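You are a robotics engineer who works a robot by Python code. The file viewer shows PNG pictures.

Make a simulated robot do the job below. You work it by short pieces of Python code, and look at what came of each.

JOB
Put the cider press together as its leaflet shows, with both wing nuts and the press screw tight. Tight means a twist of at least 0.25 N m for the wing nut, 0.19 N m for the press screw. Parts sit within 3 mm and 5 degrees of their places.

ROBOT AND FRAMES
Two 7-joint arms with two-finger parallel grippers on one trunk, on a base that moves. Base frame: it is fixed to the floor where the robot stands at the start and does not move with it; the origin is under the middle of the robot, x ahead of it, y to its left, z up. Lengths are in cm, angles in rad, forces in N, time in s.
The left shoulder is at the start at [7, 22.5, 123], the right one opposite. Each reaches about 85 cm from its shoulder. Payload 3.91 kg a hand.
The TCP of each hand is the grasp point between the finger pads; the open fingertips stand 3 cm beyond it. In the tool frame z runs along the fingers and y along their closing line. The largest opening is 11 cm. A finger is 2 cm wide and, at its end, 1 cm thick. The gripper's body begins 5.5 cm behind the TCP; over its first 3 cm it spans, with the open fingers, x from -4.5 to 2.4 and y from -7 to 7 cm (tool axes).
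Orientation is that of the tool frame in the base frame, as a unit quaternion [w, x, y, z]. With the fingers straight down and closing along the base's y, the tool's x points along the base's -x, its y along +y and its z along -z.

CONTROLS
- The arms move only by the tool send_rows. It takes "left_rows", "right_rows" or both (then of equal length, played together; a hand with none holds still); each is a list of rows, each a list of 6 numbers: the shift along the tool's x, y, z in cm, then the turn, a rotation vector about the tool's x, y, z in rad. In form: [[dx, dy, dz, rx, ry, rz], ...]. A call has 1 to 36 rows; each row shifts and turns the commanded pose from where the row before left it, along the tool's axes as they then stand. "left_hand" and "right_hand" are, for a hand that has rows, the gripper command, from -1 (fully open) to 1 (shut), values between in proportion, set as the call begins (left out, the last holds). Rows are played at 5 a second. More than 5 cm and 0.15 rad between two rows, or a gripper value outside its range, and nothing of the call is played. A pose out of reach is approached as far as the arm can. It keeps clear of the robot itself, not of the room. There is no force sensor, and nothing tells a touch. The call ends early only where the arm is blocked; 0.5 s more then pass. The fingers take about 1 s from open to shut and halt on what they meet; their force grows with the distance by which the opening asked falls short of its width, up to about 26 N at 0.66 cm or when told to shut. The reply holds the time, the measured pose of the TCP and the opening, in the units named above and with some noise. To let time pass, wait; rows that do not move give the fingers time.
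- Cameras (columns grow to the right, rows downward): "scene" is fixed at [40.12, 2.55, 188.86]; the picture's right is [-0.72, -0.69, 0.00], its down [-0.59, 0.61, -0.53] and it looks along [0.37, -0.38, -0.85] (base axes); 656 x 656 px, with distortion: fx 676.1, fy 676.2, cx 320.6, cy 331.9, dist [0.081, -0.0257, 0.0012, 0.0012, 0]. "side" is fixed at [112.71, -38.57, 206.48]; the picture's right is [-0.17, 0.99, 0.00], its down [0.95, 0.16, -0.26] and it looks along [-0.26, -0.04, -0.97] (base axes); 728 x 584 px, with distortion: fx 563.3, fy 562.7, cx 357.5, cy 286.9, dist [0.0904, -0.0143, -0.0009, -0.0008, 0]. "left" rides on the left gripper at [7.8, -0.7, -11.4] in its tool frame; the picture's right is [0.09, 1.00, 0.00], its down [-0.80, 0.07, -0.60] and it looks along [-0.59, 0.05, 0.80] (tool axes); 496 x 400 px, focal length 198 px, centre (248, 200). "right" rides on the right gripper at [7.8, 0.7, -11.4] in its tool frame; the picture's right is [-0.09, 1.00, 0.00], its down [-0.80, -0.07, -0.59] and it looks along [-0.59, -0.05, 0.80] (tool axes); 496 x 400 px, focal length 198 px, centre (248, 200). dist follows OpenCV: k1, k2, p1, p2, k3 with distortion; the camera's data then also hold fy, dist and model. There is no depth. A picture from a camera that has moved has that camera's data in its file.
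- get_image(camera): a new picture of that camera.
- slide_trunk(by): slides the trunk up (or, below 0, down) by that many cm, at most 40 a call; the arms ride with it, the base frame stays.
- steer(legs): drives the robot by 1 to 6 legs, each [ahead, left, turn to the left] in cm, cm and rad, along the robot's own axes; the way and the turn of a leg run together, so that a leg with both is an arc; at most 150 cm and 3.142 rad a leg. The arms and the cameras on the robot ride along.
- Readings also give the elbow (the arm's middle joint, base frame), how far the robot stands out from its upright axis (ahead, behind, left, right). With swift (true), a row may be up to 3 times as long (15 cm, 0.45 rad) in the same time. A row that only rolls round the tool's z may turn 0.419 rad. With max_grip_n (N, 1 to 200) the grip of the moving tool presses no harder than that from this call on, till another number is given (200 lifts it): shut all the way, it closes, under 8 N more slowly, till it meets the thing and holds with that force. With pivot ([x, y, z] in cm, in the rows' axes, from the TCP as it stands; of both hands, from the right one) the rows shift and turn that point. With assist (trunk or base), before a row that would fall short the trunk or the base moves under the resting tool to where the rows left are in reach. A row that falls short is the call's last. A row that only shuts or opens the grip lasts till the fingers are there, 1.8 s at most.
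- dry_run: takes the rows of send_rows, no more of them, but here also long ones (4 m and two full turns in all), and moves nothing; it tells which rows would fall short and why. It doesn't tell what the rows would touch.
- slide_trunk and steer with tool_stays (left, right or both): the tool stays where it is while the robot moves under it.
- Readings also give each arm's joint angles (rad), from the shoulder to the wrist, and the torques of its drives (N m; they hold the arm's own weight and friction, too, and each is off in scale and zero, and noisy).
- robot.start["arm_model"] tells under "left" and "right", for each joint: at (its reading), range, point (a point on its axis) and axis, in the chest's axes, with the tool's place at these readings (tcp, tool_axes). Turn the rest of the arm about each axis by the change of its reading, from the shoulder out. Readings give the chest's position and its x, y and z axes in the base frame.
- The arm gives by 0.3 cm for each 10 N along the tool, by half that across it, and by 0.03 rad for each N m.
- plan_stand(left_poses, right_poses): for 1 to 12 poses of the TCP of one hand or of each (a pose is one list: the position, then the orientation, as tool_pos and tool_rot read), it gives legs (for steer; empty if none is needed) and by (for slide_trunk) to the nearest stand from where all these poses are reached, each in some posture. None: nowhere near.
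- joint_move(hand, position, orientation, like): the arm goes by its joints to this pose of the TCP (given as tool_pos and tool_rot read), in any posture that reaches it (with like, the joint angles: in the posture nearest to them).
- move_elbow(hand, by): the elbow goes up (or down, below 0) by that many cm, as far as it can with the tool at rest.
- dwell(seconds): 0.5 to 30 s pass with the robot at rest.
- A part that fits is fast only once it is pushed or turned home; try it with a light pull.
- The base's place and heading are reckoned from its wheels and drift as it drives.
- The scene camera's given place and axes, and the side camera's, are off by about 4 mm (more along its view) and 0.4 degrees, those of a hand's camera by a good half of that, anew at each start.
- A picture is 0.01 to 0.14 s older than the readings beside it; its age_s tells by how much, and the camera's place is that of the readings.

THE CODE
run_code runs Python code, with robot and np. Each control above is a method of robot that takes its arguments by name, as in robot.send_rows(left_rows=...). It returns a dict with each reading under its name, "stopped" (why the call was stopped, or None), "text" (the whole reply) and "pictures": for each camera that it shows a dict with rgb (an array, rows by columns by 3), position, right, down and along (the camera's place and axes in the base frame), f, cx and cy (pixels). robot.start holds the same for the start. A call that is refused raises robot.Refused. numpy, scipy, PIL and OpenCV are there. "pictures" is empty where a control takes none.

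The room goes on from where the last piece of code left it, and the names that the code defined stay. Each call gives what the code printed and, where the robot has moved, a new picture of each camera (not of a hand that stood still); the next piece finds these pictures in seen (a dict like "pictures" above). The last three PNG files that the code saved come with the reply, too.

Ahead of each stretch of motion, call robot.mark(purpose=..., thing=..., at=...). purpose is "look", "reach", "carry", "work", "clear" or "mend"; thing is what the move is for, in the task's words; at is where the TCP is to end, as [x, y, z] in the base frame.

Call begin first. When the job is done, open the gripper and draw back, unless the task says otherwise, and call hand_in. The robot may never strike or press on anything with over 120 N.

Request:
begin()

```text
The code runs in /workdir/runs/start0.
t: 0.0
left_tool_pos: [44.45, -0.94, 120.96]
left_tool_rot: [-0.001, 0.0, 1.0, 0.001]
left_finger_gap: 11.01
left_joint angles: [2.775, 0.0, -2.323, 1.649, -0.689, 1.145, -3.002]
left_joint torques: [13.26, 5.24, 2.44, -5.5, 0.03, 0.15, -0.09]
left_elbow: [19.1, 21.12, 150.47]
right_tool_pos: [43.39, -41.79, 115.37]
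right_tool_rot: [0.001, 0.0, 1.0, 0.001]
right_finger_gap: 10.99
right_joint angles: [-0.223, 2.311, 0.274, 1.735, -1.403, 0.7, 1.986]
right_joint torques: [11.1, 8.47, 5.65, -5.74, -0.04, 0.31, -0.09]
right_elbow: [13.38, -44.34, 142.66]
trunk travel left (down, up): [-72.5, 21.5]
robot x, y, heading: [-0.0, -0.36, -0.001]
stands out: [48.9, 26.5, 28.9, 52.3]
chest position: [0.48, -0.2, 123.0]
chest axes: [[1.0, 0.0, -0.0034], [0.0, 1.0, 0.0019], [0.0034, -0.0019, 1.0]]
at 0 s; pictures: scene, right, left, side
```

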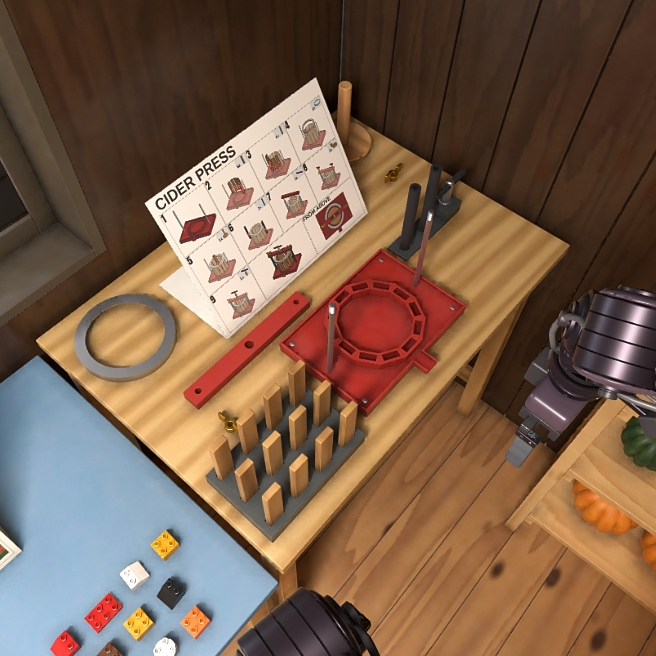

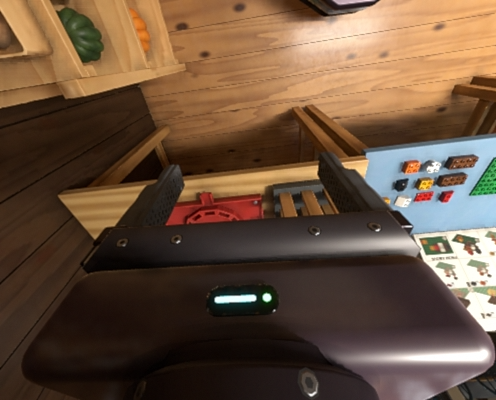

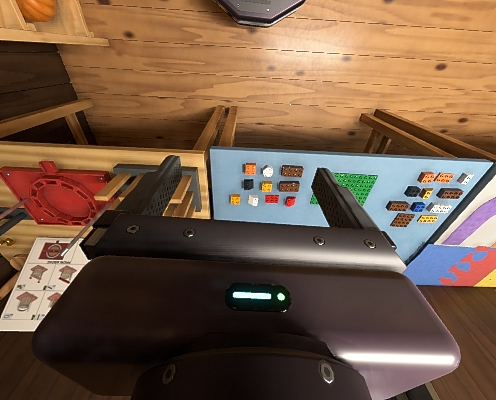

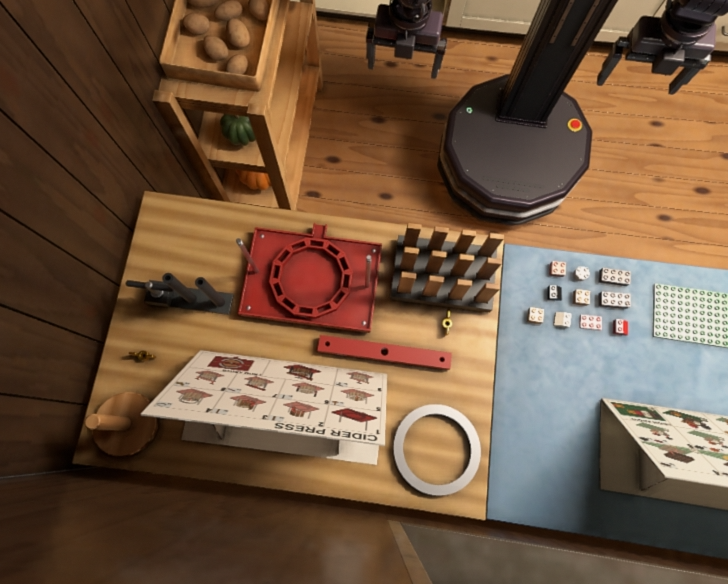

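```python
import numpy as np, cv2, os
from PIL import Image
print(os.getcwd(), os.listdir('.'))
S=robot.start
print(S.keys())
for k,v in S['pictures'].items():
    print(k,{a:(b if a!='rgb' else b.shape) for a,b in v.items()})
print(S['arm_model'])
def crop(img,x0,y0,x1,y1,s,name):
    c=img[y0:y1,x0:x1]
    c=cv2.resize(c,None,fx=s,fy=s,interpolation=cv2.INTER_CUBIC)
    Image.fromarray(c).save(name)
crop(S['pictures']['scene']['rgb'],135,65,385,345,4,'a.png')
crop(S['pictures']['side']['rgb'],130,340,400,470,4,'b.png')
```

```text
/workdir/runs/start0 ['now.json', '.link', '.new', '.mark', '.shown', 'printed.txt', 'pics']
dict_keys(['stopped', 'text', 't', 'left_tool_pos', 'left_tool_rot', 'left_finger_gap', 'left_joint angles', 'left_joint torques', 'left_elbow', 'right_tool_pos', 'right_tool_rot', 'right_finger_gap', 'right_joint angles', 'right_joint torques', 'right_elbow', 'trunk travel left (down, up)', 'robot x, y, heading', 'stands out', 'chest position', 'chest axes', 'pictures', 'arm_model'])
scene {'position': array([ 40.12,   2.55, 188.86]), 'right': array([-0.7204, -0.6936,  0.    ]), 'down': array([-0.5892,  0.612 , -0.5276]), 'along': array([ 0.3659, -0.38  , -0.8495]), 'f': 676.1, 'cx': 320.6, 'cy': 331.9, 'fy': 676.2, 'dist': array([ 0.081 , -0.0257,  0.0012,  0.0012,  0.    ]), 'model': 'radial', 'age_s': 0.055, 'rgb': (656, 656, 3)}
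right {'position': array([ 35.65, -41.2 , 126.79]), 'right': array([8.720e-02, 9.962e-01, 5.000e-04]), 'down': array([ 0.8018, -0.0705,  0.5934]), 'along': array([ 0.5912, -0.0513, -0.8049]), 'f': 198.4, 'cx': 248.0, 'cy': 200.0, 'age_s': 0.046, 'rgb': (400, 496, 3)}
left {'position': array([ 36.71,  -1.65, 132.48]), 'right': array([-8.760e-02,  9.961e-01,  3.000e-04]), 'down': array([0.8017, 0.0704, 0.5935]), 'along': array([ 0.5911,  0.0522, -0.8049]), 'f': 198.4, 'cx': 248.0, 'cy': 200.0, 'age_s': 0.029, 'rgb': (400, 496, 3)}
side {'position': array([112.71, -38.57, 206.48]), 'right': array([-0.1703,  0.9854,  0.    ]), 'down': array([ 0.9511,  0.1643, -0.2617]), 'along': array([-0.2578, -0.0446, -0.9652]), 'f': 563.3, 'cx': 357.5, 'cy': 286.9, 'fy': 562.7, 'dist': array([ 0.0904, -0.0143, -0.0009, -0.0008,  0.    ]), 'model': 'radial', 'age_s': 0.092, 'rgb': (584, 728, 3)}
{'left': {'at': [2.77525, 0.0007, -2.32286, 1.65003, -0.68941, 1.14424, -3.00179], 'range': [[-1.15192, 2.96706], [-0.40143, 2.56563], [-2.56563, 2.56563], [0.03491, 2.51327], [-1.46608, 1.46608], [-2.00713, 2.00713], [-3.00197, 3.00197]], 'point': [[6.59, 15.73, 0.01], [6.59, 22.73, 0.0], [9.78, 22.75, 8.41], [18.51, 21.34, 27.56], [36.67, 0.46, 20.45], [43.45, -0.5, 17.38], [43.48, -0.51, 11.89]], 'axis': [[0.0, -1.0, 0.0019], [-0.9349, 0.0007, 0.355], [-0.355, -0.0025, -0.9349], [0.6825, 0.6827, -0.261], [-0.4044, 0.0553, -0.9129], [0.1395, 0.9902, -0.0018], [-0.0058, 0.0026, 1.0]], 'slides': [False, False, False, False, False, False, False], 'tcp': [43.56, -0.55, -1.61], 'tool_axes': [[-1.0, 0.0, -0.0058], [0.0001, 1.0, -0.0026], [0.0058, -0.0026, -1.0]]}, 'right': {'at': [-0.22323, 2.31012, 0.27349, 1.73503, -1.40307, 0.69953, 1.98706], 'range': [[-1.15192, 2.96706], [-0.40143, 2.56563], [-2.56563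, 2.56563], [0.03491, 2.51327], [-1.46608, 1.46608], [-2.00713, 2.00713], [-3.00197, 3.00197]], 'point': [[6.59, -15.27, 0.07], [6.59, -22.27, 0.08], [7.91, -28.91, 6.01], [12.96, -44.04, 19.82], [40.53, -36.88, 17.61], [42.52, -41.32, 11.89], [42.55, -41.33, 6.39]], 'axis': [[0.0, -1.0, 0.0019], [-0.9759, 0.0004, 0.218], [0.1469, -0.7377, 0.6589], [-0.1084, 0.6501, 0.7521], [0.3057, -0.6981, 0.6475], [0.9146, 0.4044, 0.0043], [0.0059, -0.0027, -1.0]], 'slides': [False, False, False, False, False, False, False], 'tcp': [42.63, -41.37, -7.11], 'tool_axes': [[-1.0, -0.0001, -0.0059], [-0.0001, 1.0, -0.0027], [0.0059, -0.0027, -1.0]]}}
at 0 s; pictures: a.png, b.png
```

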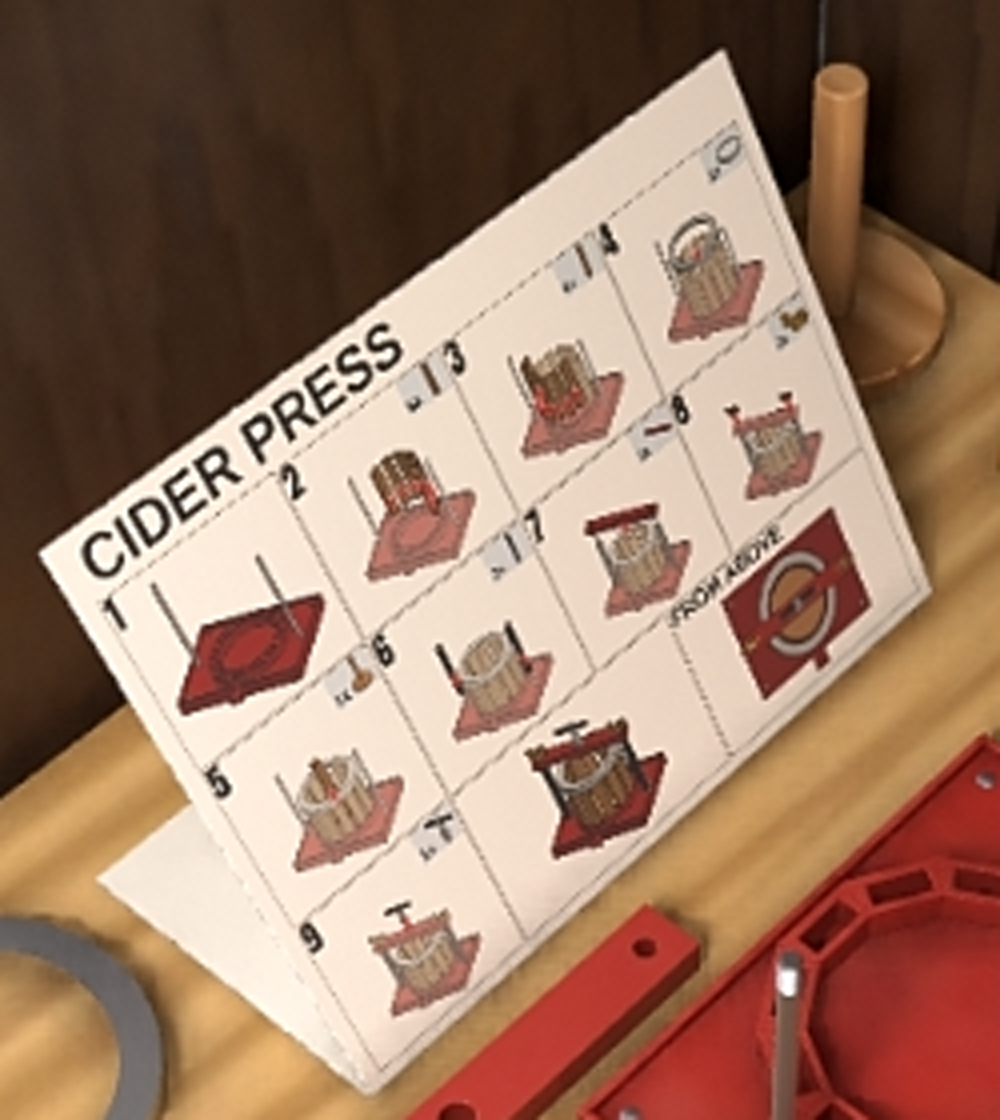

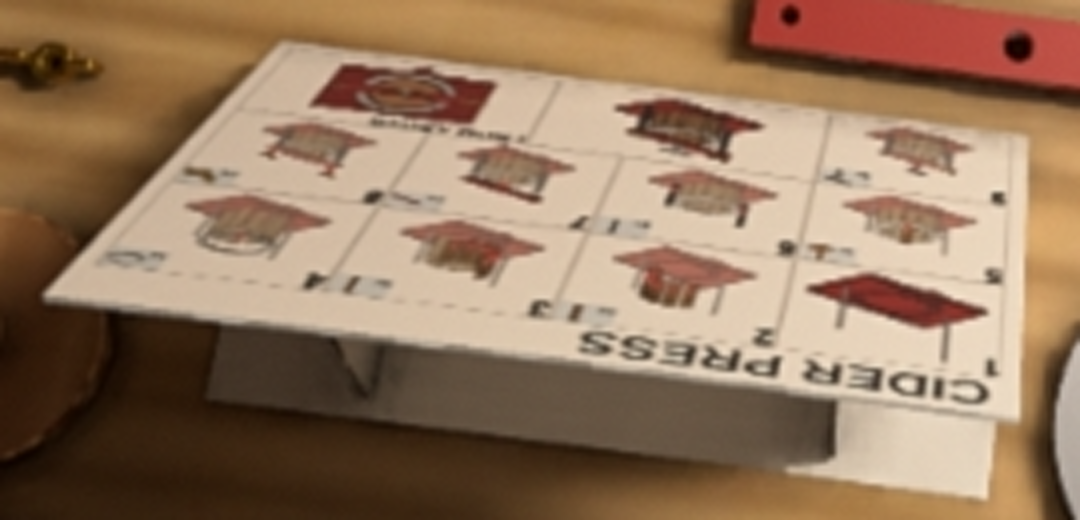

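```python
def grab(cam,n=1):
    ims=[];p=None
    for i in range(n):
        r=robot.get_image(camera=cam)
        p=r['pictures'][cam]
        ims.append(p['rgb'].astype(np.float32))
    p=dict(p); p['rgb']=np.clip(np.mean(ims,0)+0.5,0,255).astype(np.uint8)
    return p,r
sc0,r=grab('scene',12); sd0,r=grab('side',12)
print(r['text'])
img=sc0['rgb']
src=np.float32([[145,203],[316,77],[368,212],[228,338]])
W,H=1500,1150
M=cv2.getPerspectiveTransform(src,np.float32([[0,0],[W,0],[W,H],[0,H]]))
Image.fromarray(cv2.warpPerspective(img,M,(W,H),flags=cv2.INTER_LANCZOS4)).save('a.png')
crop(img,270,140,480,430,4,'b.png')
crop(img,170,340,380,550,5,'c.png')
```

```text
taken
at 0 s; pictures: a.png, b.png, c.png
```

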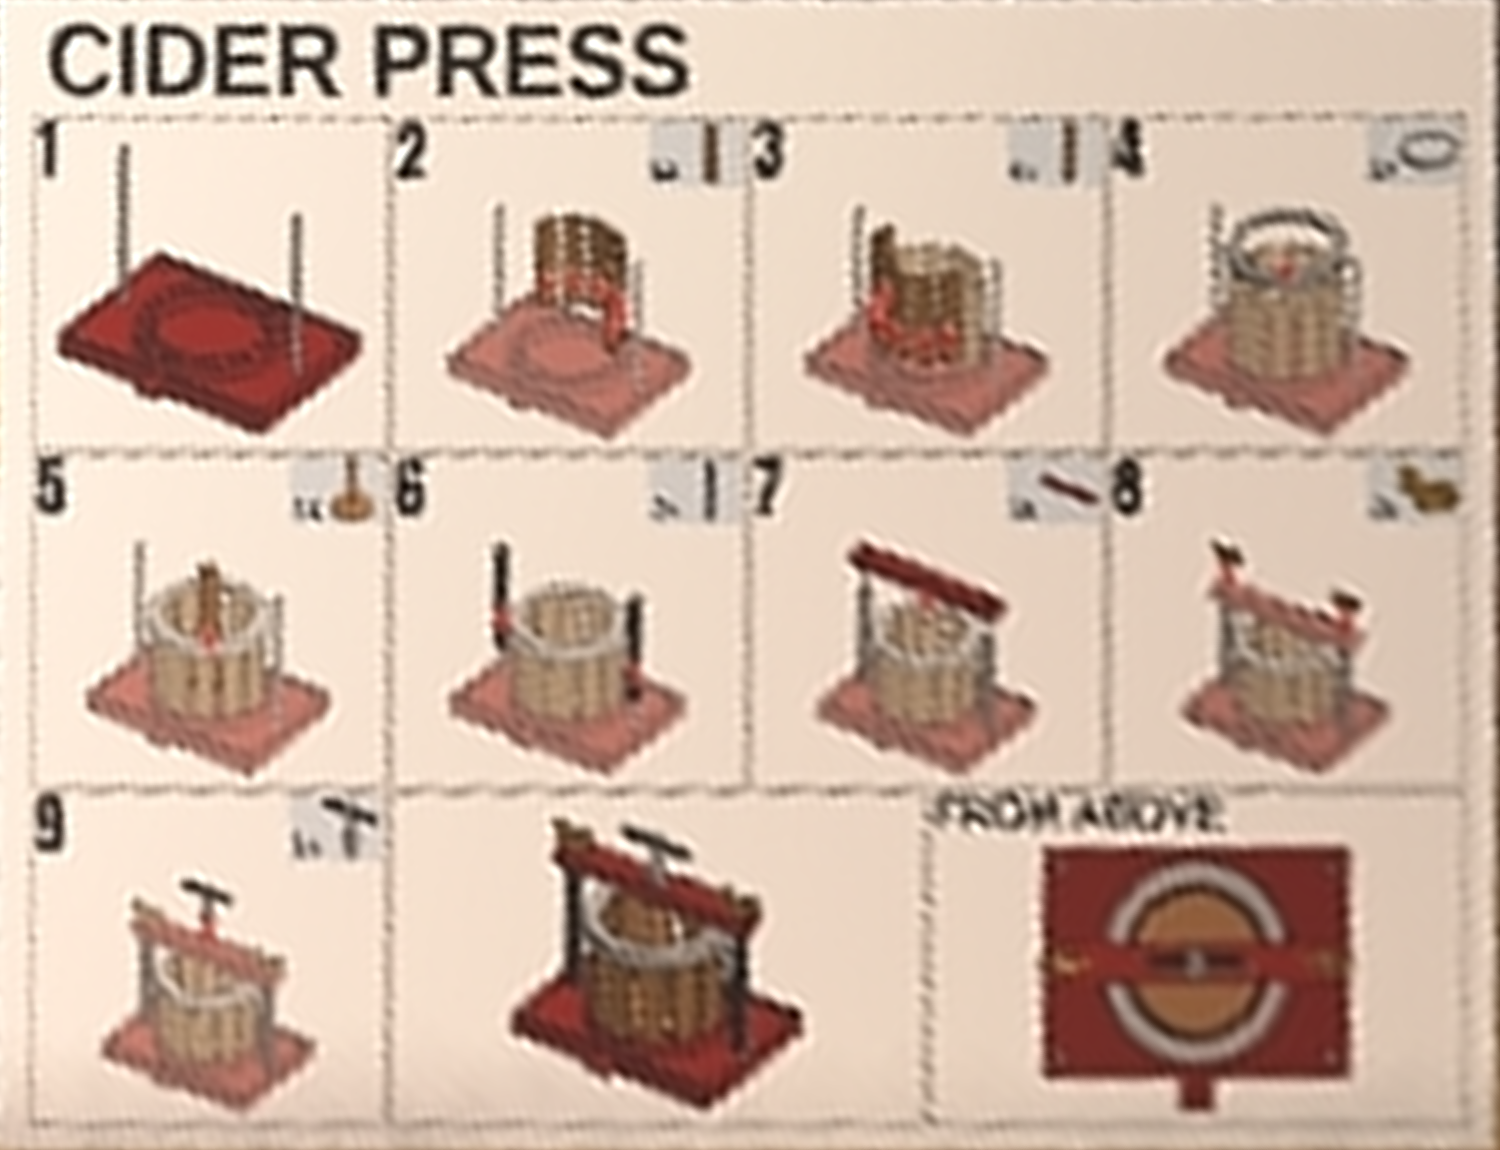

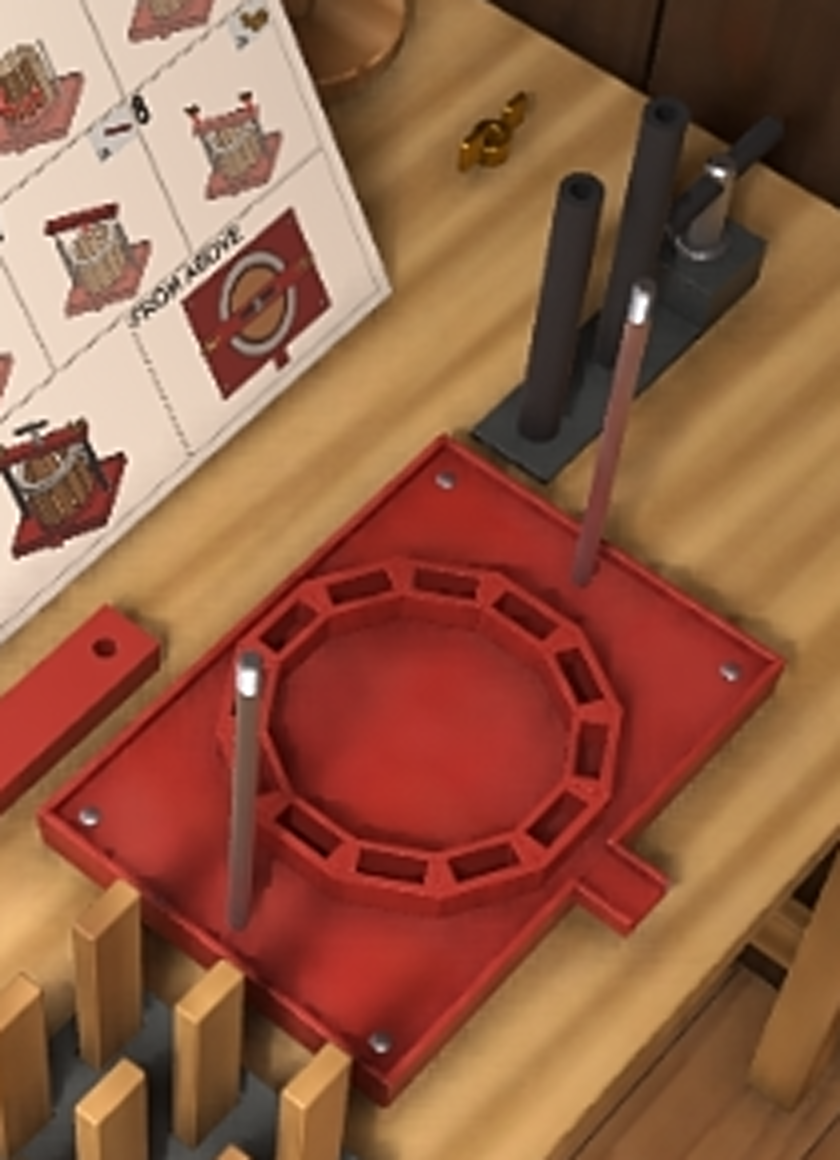

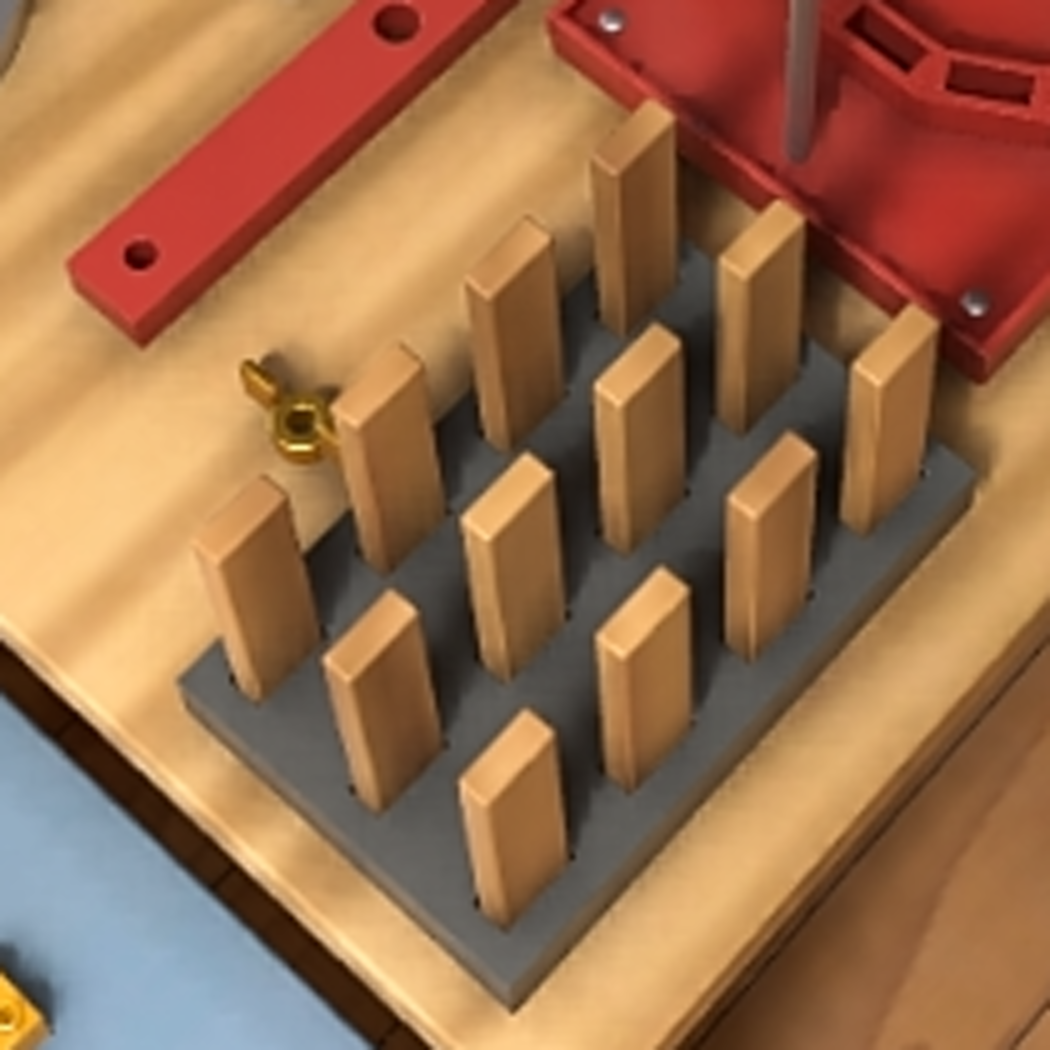

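```python
img=sd0['rgb']
crop(img,225,210,395,345,7,'a.png')
crop(img,375,205,515,345,8,'b.png')
crop(img,70,255,250,470,6,'c.png')
```

```text
at 0 s; pictures: a.png, b.png, c.png
```

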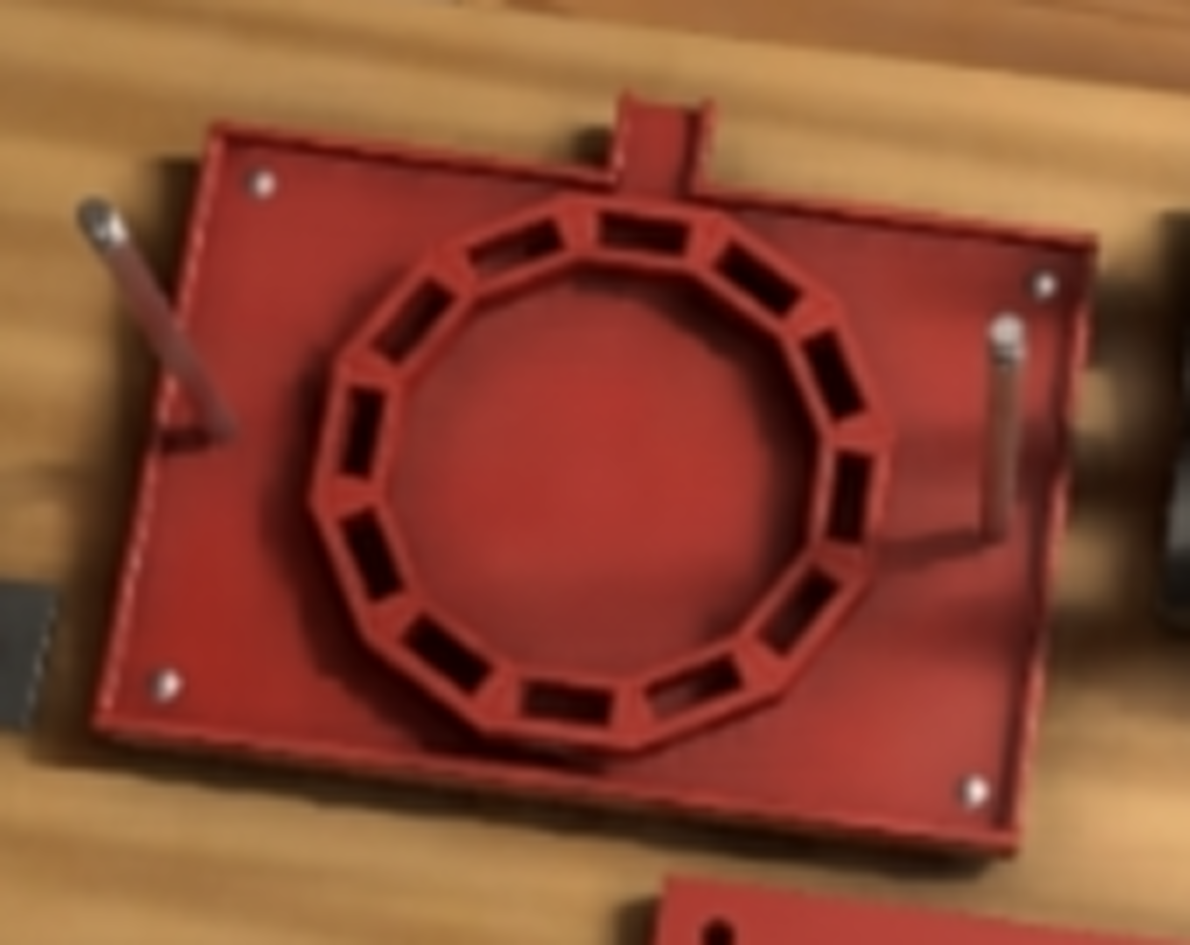

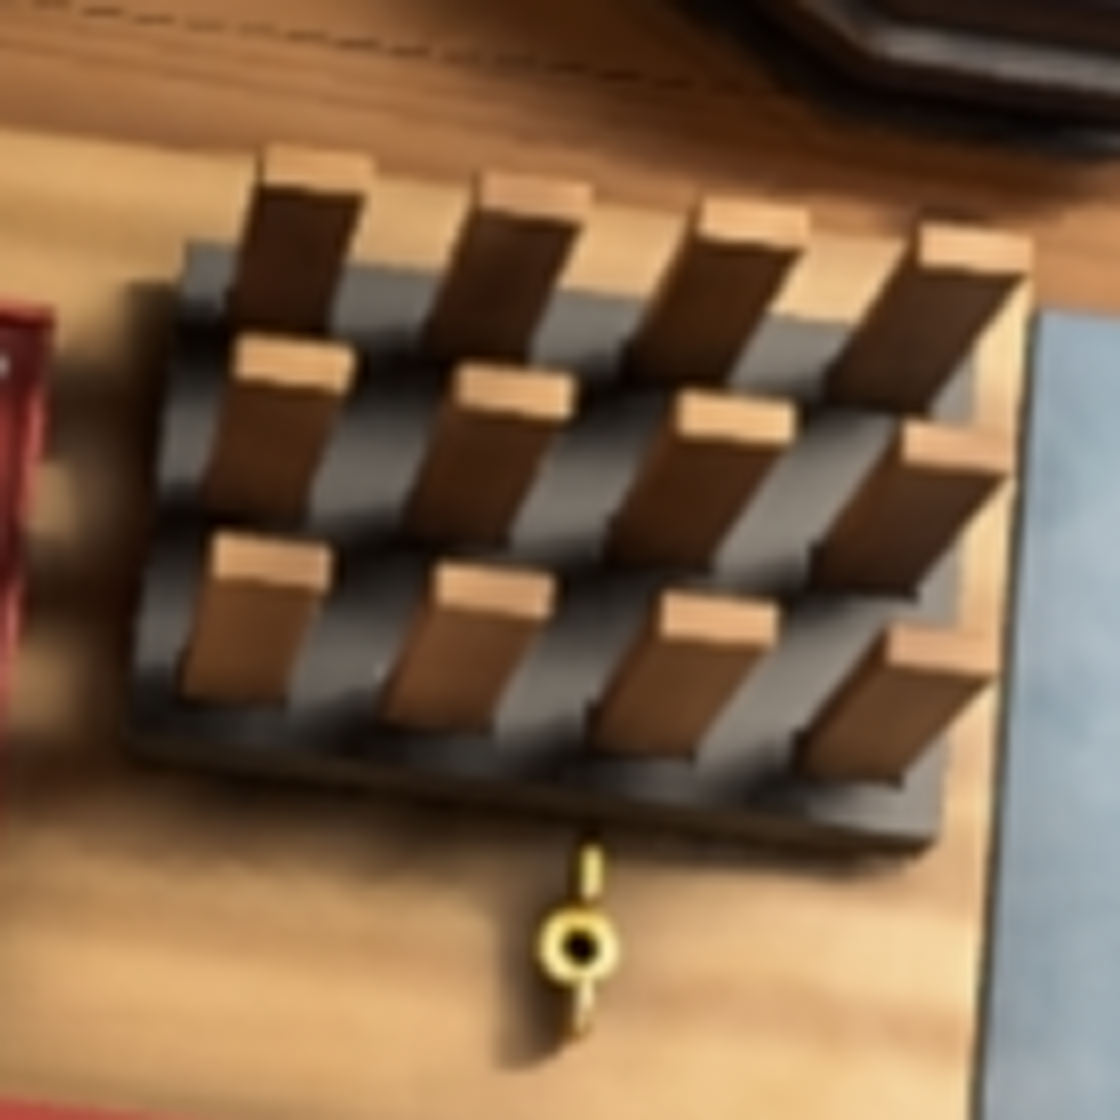

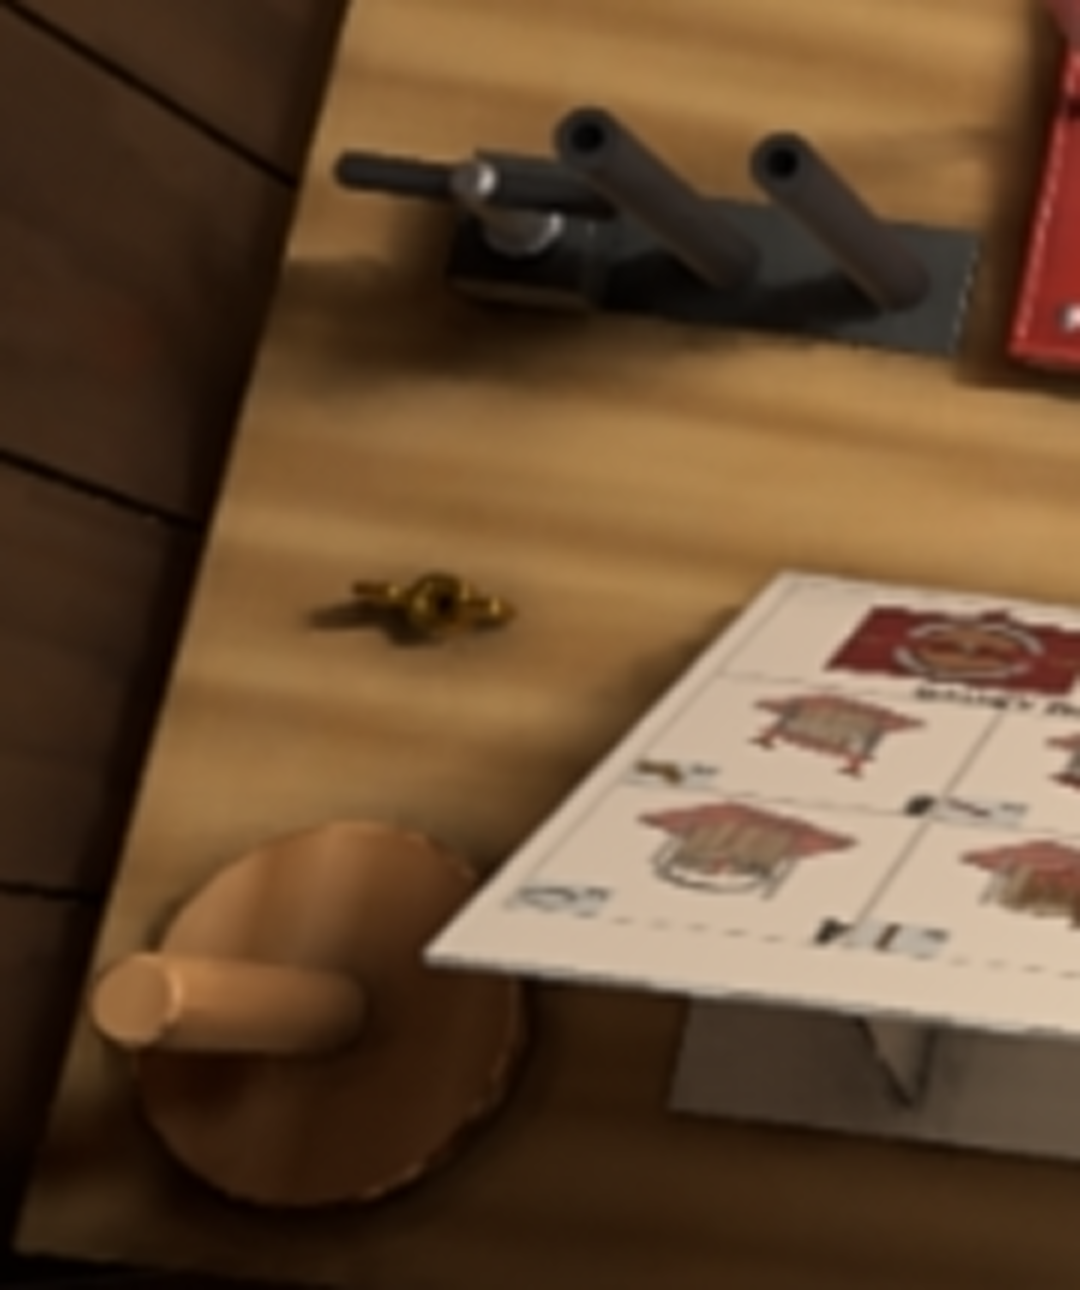

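```python
from scipy.spatial.transform import Rotation as Rot
from scipy.optimize import least_squares
np.set_printoptions(precision=3,suppress=True,linewidth=160)
def camR(c):
    R=np.array([c['right'],c['down'],c['along']],float)
    U,_,Vt=np.linalg.svd(R); return U@Vt
def proj(c,P):
    P=np.atleast_2d(np.array(P,float)); q=(P-c['position'])@camR(c).T
    x=q[:,0]/q[:,2]; y=q[:,1]/q[:,2]
    if 'dist' in c:
        k1,k2,p1,p2,k3=c['dist']; r2=x*x+y*y; s=1+k1*r2+k2*r2**2+k3*r2**3
        x,y=x*s+2*p1*x*y+p2*(r2+2*x*x), y*s+p1*(r2+2*y*y)+2*p2*x*y
    return np.c_[c['f']*x+c['cx'],c.get('fy',c['f'])*y+c['cy']]
def ray(c,uv):
    x=(uv[0]-c['cx'])/c['f']; y=(uv[1]-c['cy'])/c.get('fy',c['f'])
    if 'dist' in c:
        k1,k2,p1,p2,k3=c['dist']; xd,yd=x,y
        for i in range(15):
            r2=x*x+y*y; s=1+k1*r2+k2*r2**2+k3*r2**3
            x,y=(xd-2*p1*x*y-p2*(r2+2*x*x))/s,(yd-p1*(r2+2*y*y)-2*p2*x*y)/s
    d=camR(c).T@np.array([x,y,1.]); return np.array(c['position'],float),d/np.linalg.norm(d)
def atz(c,uv,z):
    o,d=ray(c,uv); return o+d*(z-o[2])/d[2]
def tri(obs):
    A=np.zeros((3,3));b=np.zeros(3);rs=[ray(c,uv) for c,uv in obs]
    for o,d in rs:
        M=np.eye(3)-np.outer(d,d);A+=M;b+=M@o
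    P=np.linalg.solve(A,b)
    return P,[round(float(np.linalg.norm(np.cross(P-o,d))),2) for o,d in rs]
def C(x0,y0,s): return lambda u,v:(x0+u/s,y0+v/s)
a=C(270,140,4); b=C(225,210,7); c_=C(170,340,5); d_=C(375,205,8); e_=C(70,255,6)
pts={
 'scrFR':(a(445,481),b(168,684)),'scrNR':(a(730,672),b(263,183)),'scrNL':(a(380,1043),b(1044,285)),'scrFL':(a(89,817),b(975,791)),
 'rodRtop':(a(644,287),b(95,216)),'rodLtop':(a(249,660),b(1007,330)),
 'rodRbot':(a(582,578),b(222,432)),'rodLbot':(a(239,922),b(993,533)),
 'sl1':(a(581,188),e_(781,160)),'sl2':(a(666,112),e_(586,135)),
 'nutR':(a(491,135),e_(440,600)),'nutL':(c_(298,420),d_(580,945)),
 'screwtop':(a(720,165),e_(474,181)),
 'st00':(c_(895,345),d_(318,170)),'st01':(c_(771,474),d_(535,195)),'st02':(c_(643,612),d_(754,222)),'st03':(c_(508,757),d_(975,248)),
 'st10':(c_(762,240),d_(294,363)),'st11':(c_(638,365),d_(516,391)),'st12':(c_(508,497),d_(737,418)),'st13':(c_(371,637),d_(958,448)),
 'st20':(c_(632,138),d_(272,560)),'st21':(c_(508,258),d_(494,590)),'st22':(c_(377,387),d_(719,618)),'st23':(c_(241,521),d_(945,650)),
 'stemtop':((345.3,85.3),e_(137,1000)),
 'beamholeR':((296.2,301.8),(327.5,343.7)),'beamholeM':(c_(396,22),(384.6,351.7)),'beamholeL':(c_(140,254),(441.5,359.3)),
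 'tblNR':((570,245),(144,191.5)),'tblFL':((37,341),(485.5,520)),
 'leafTL':((145,203),(385,444.5)),'leafTR':((316,77),(141,414.5)),'leafBR':((368,212),(200.3,350.3)),'leafBL':((228,338),(387,374)),
}
P0={}
for k,(u,v) in pts.items():
    P0[k],e=tri([(sc0,u),(sd0,v)]); print(k,P0[k],e)
crop(sc0['rgb'],60,275,200,395,8,'a.png'); crop(sd0['rgb'],380,390,500,510,8,'b.png')
crop(sc0['rgb'],320,70,480,230,7,'c.png')
```

```text
scrFR [ 88.903 -66.877  81.644] [0.95, 0.95]
scrNR [ 71.574 -67.566  81.684] [0.91, 0.91]
scrNL [ 70.501 -41.326  81.605] [0.79, 0.79]
scrFL [ 87.858 -40.651  81.591] [0.86, 0.86]
rodRtop [ 80.214 -67.048 102.417] [0.83, 0.83]
rodLtop [ 79.093 -41.569 102.496] [0.77, 0.77]
rodRbot [ 80.24  -67.085  81.478] [0.92, 0.92]
rodLbot [ 79.185 -41.546  81.334] [0.83, 0.83]
sl1 [ 88.414 -73.89   97.343] [0.96, 0.96]
sl2 [ 88.672 -80.375  97.289] [0.98, 0.98]
nutR [103.175 -87.222  80.899] [1.12, 1.12]
nutL [ 84.514 -22.08   80.999] [0.87, 0.87]
screwtop [ 89.039 -87.193  88.553] [1.0, 1.0]
st00 [ 67.816 -33.466  94.037] [0.69, 0.69]
st01 [ 67.582 -27.703  94.142] [0.69, 0.69]
st02 [ 67.317 -21.938  94.088] [0.66, 0.66]
st03 [ 67.051 -16.163  94.086] [0.64, 0.64]
st10 [ 73.265 -33.267  94.006] [0.72, 0.72]
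st11 [ 73.032 -27.465  94.061] [0.67, 0.67]
st12 [ 72.783 -21.695  94.065] [0.67, 0.67]
st13 [ 72.569 -15.925  93.915] [0.67, 0.67]
st20 [ 78.736 -33.01   94.089] [0.75, 0.75]
st21 [ 78.523 -27.263  94.073] [0.71, 0.71]
st22 [ 78.255 -21.45   94.028] [0.7, 0.7]
st23 [ 78.044 -15.668  93.905] [0.64, 0.64]
stemtop [117.868 -86.937  95.939] [1.05, 1.05]
beamholeR [ 93.958 -47.882  81.731] [0.93, 0.93]
beamholeM [ 93.5   -35.093  81.669] [0.87, 0.87]
beamholeL [ 92.988 -22.381  81.621] [0.91, 0.91]
tblNR [ 64.715 -98.26   79.23 ] [1.07, 1.07]
tblFL [123.938  -8.971  78.959] [0.8, 0.8]
leafTL [112.948 -33.127 106.121] [0.8, 0.8]
leafTR [114.983 -75.101 105.962] [0.87, 0.87]
leafBR [100.026 -75.556  80.317] [1.04, 1.04]
leafBL [ 98.091 -33.759  80.27 ] [0.86, 0.86]
at 0 s; pictures: a.png, b.png, c.png
```

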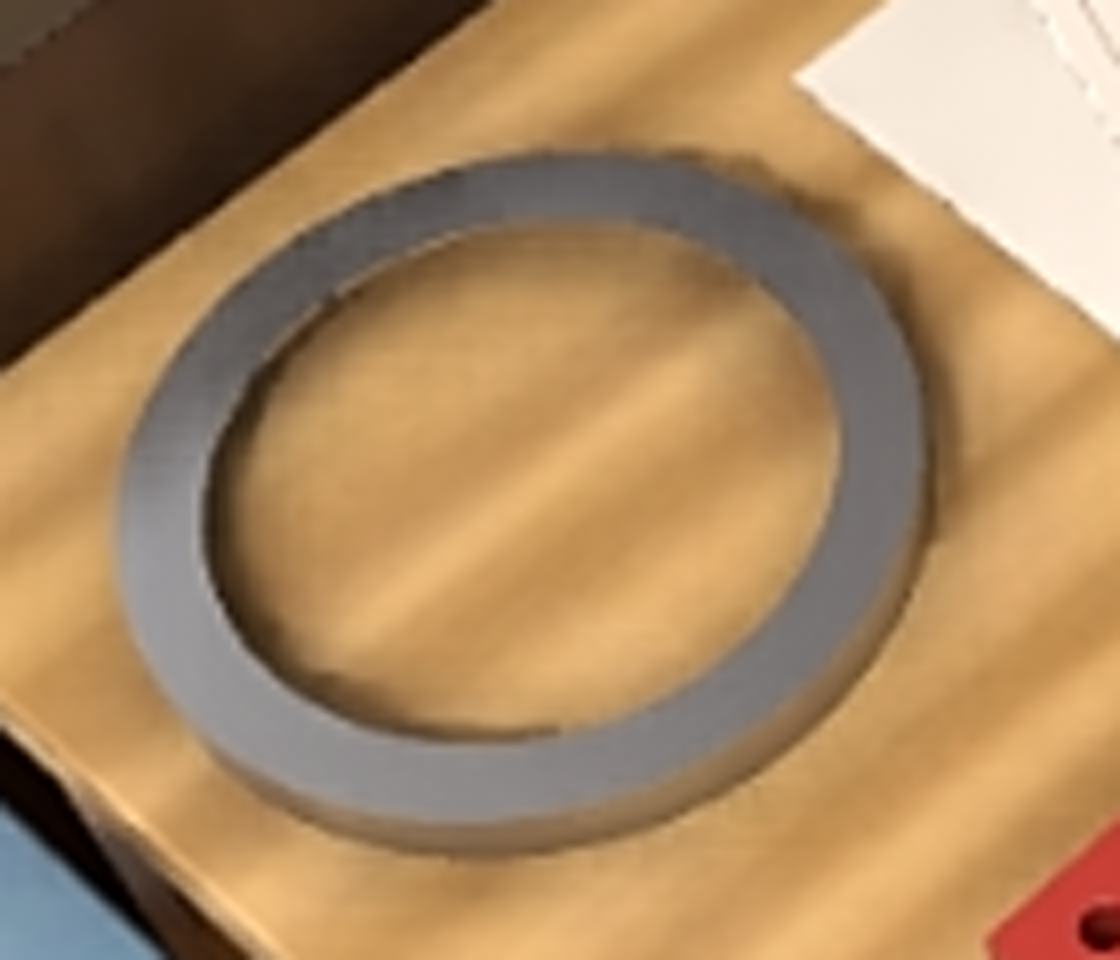

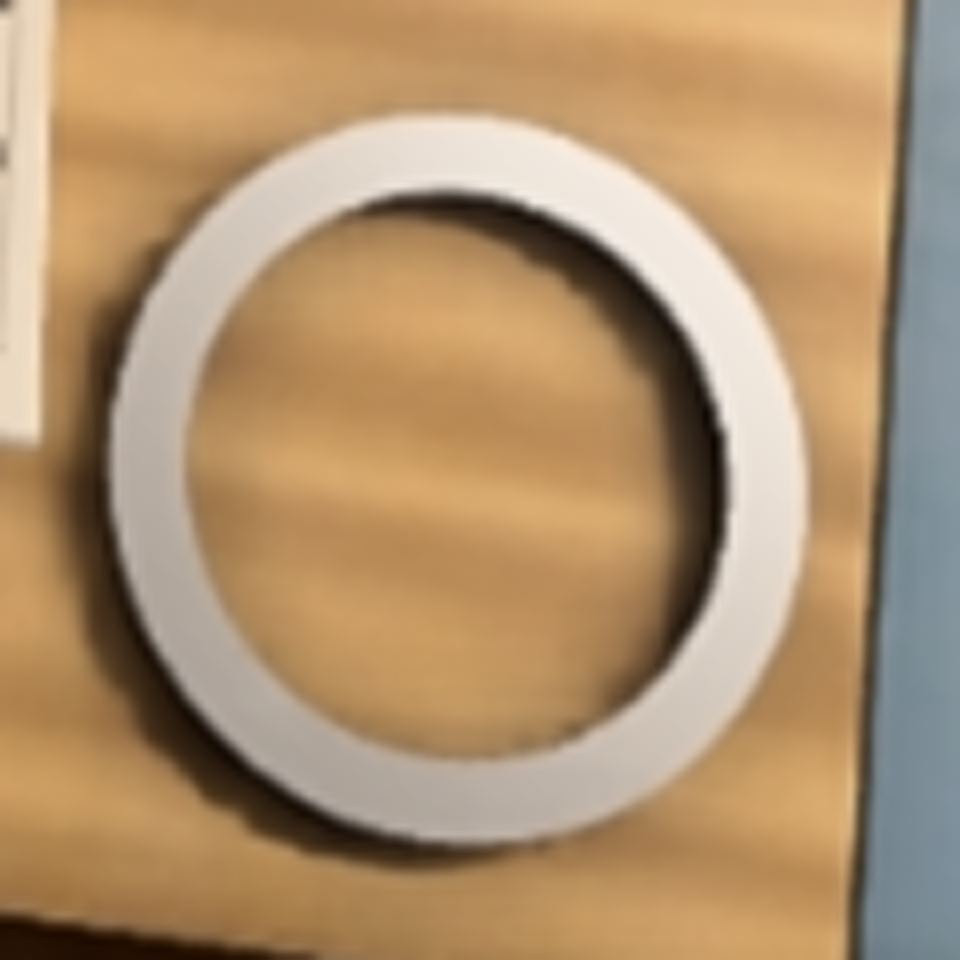

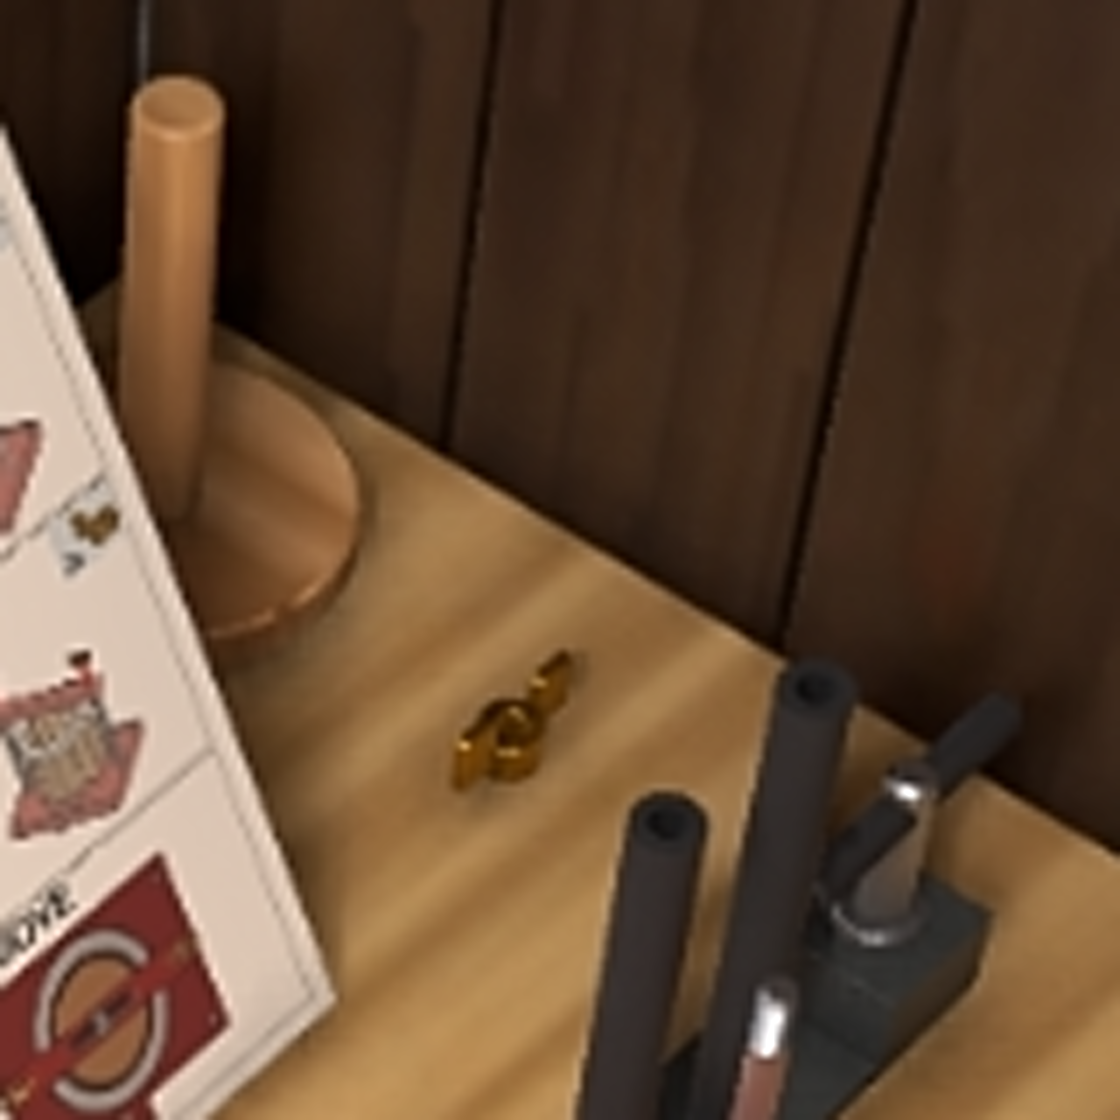

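```python
rt0,_=grab('right',8); lf0,_=grab('left',8)
crop(rt0['rgb'],0,0,496,260,3,'a.png'); crop(lf0['rgb'],0,0,300,340,4,'b.png'); crop(sd0['rgb'],130,0,460,240,4,'c.png')
print('shelf foot scene',atz(sc0,(512,528),0),'right',atz(rt0,(185,67),0), 'side rear foot',atz(sd0,(320,85),0))
print('table leg R foot',atz(sc0,(466,413),0),atz(rt0,(165,128),0))
print('table leg L foot',atz(rt0,(299,108),0),atz(lf0,(219,106),0))
print('wall R', atz(sc0,(487,402),0),atz(sc0,(530,432),0),atz(rt0,(140,86),0))
print('table corners',atz(sc0,(570,245),79.3),atz(sc0,(284,567),79.3),atz(sc0,(37,341),79.3),atz(sd0,(505,242),79.3),atz(sd0,(73,463),79.3))
print('hoop',tri([(sc0,(60+522/8,275+487/8)),(sd0,(380+458/8,390+478/8))]))
```

```text
shelf foot scene [ 39.44 -72.71   0.  ] right [ 38.391 -74.972   0.   ] side rear foot [-25.425 -78.216   0.   ]
table leg R foot [ 69.444 -91.708   0.   ] [ 68.418 -96.178   0.   ]
table leg L foot [ 64.038 -13.323   0.   ] [ 64.045 -17.108   0.   ]
wall R [ 67.11 -99.13   0.  ] [ 52.115 -99.954   0.   ] [  44.833 -102.385    0.   ]
table corners [ 65.1   -96.941  79.3  ] [ 61.576 -11.5    79.3  ] [124.154  -8.255  79.3  ] [ 61.876 -11.791  79.3  ] [126.746 -96.76   79.3  ]
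hoop (array([112.044, -20.715,  80.515]), [0.86, 0.86])
at 0 s; pictures: a.png, b.png, c.png
```

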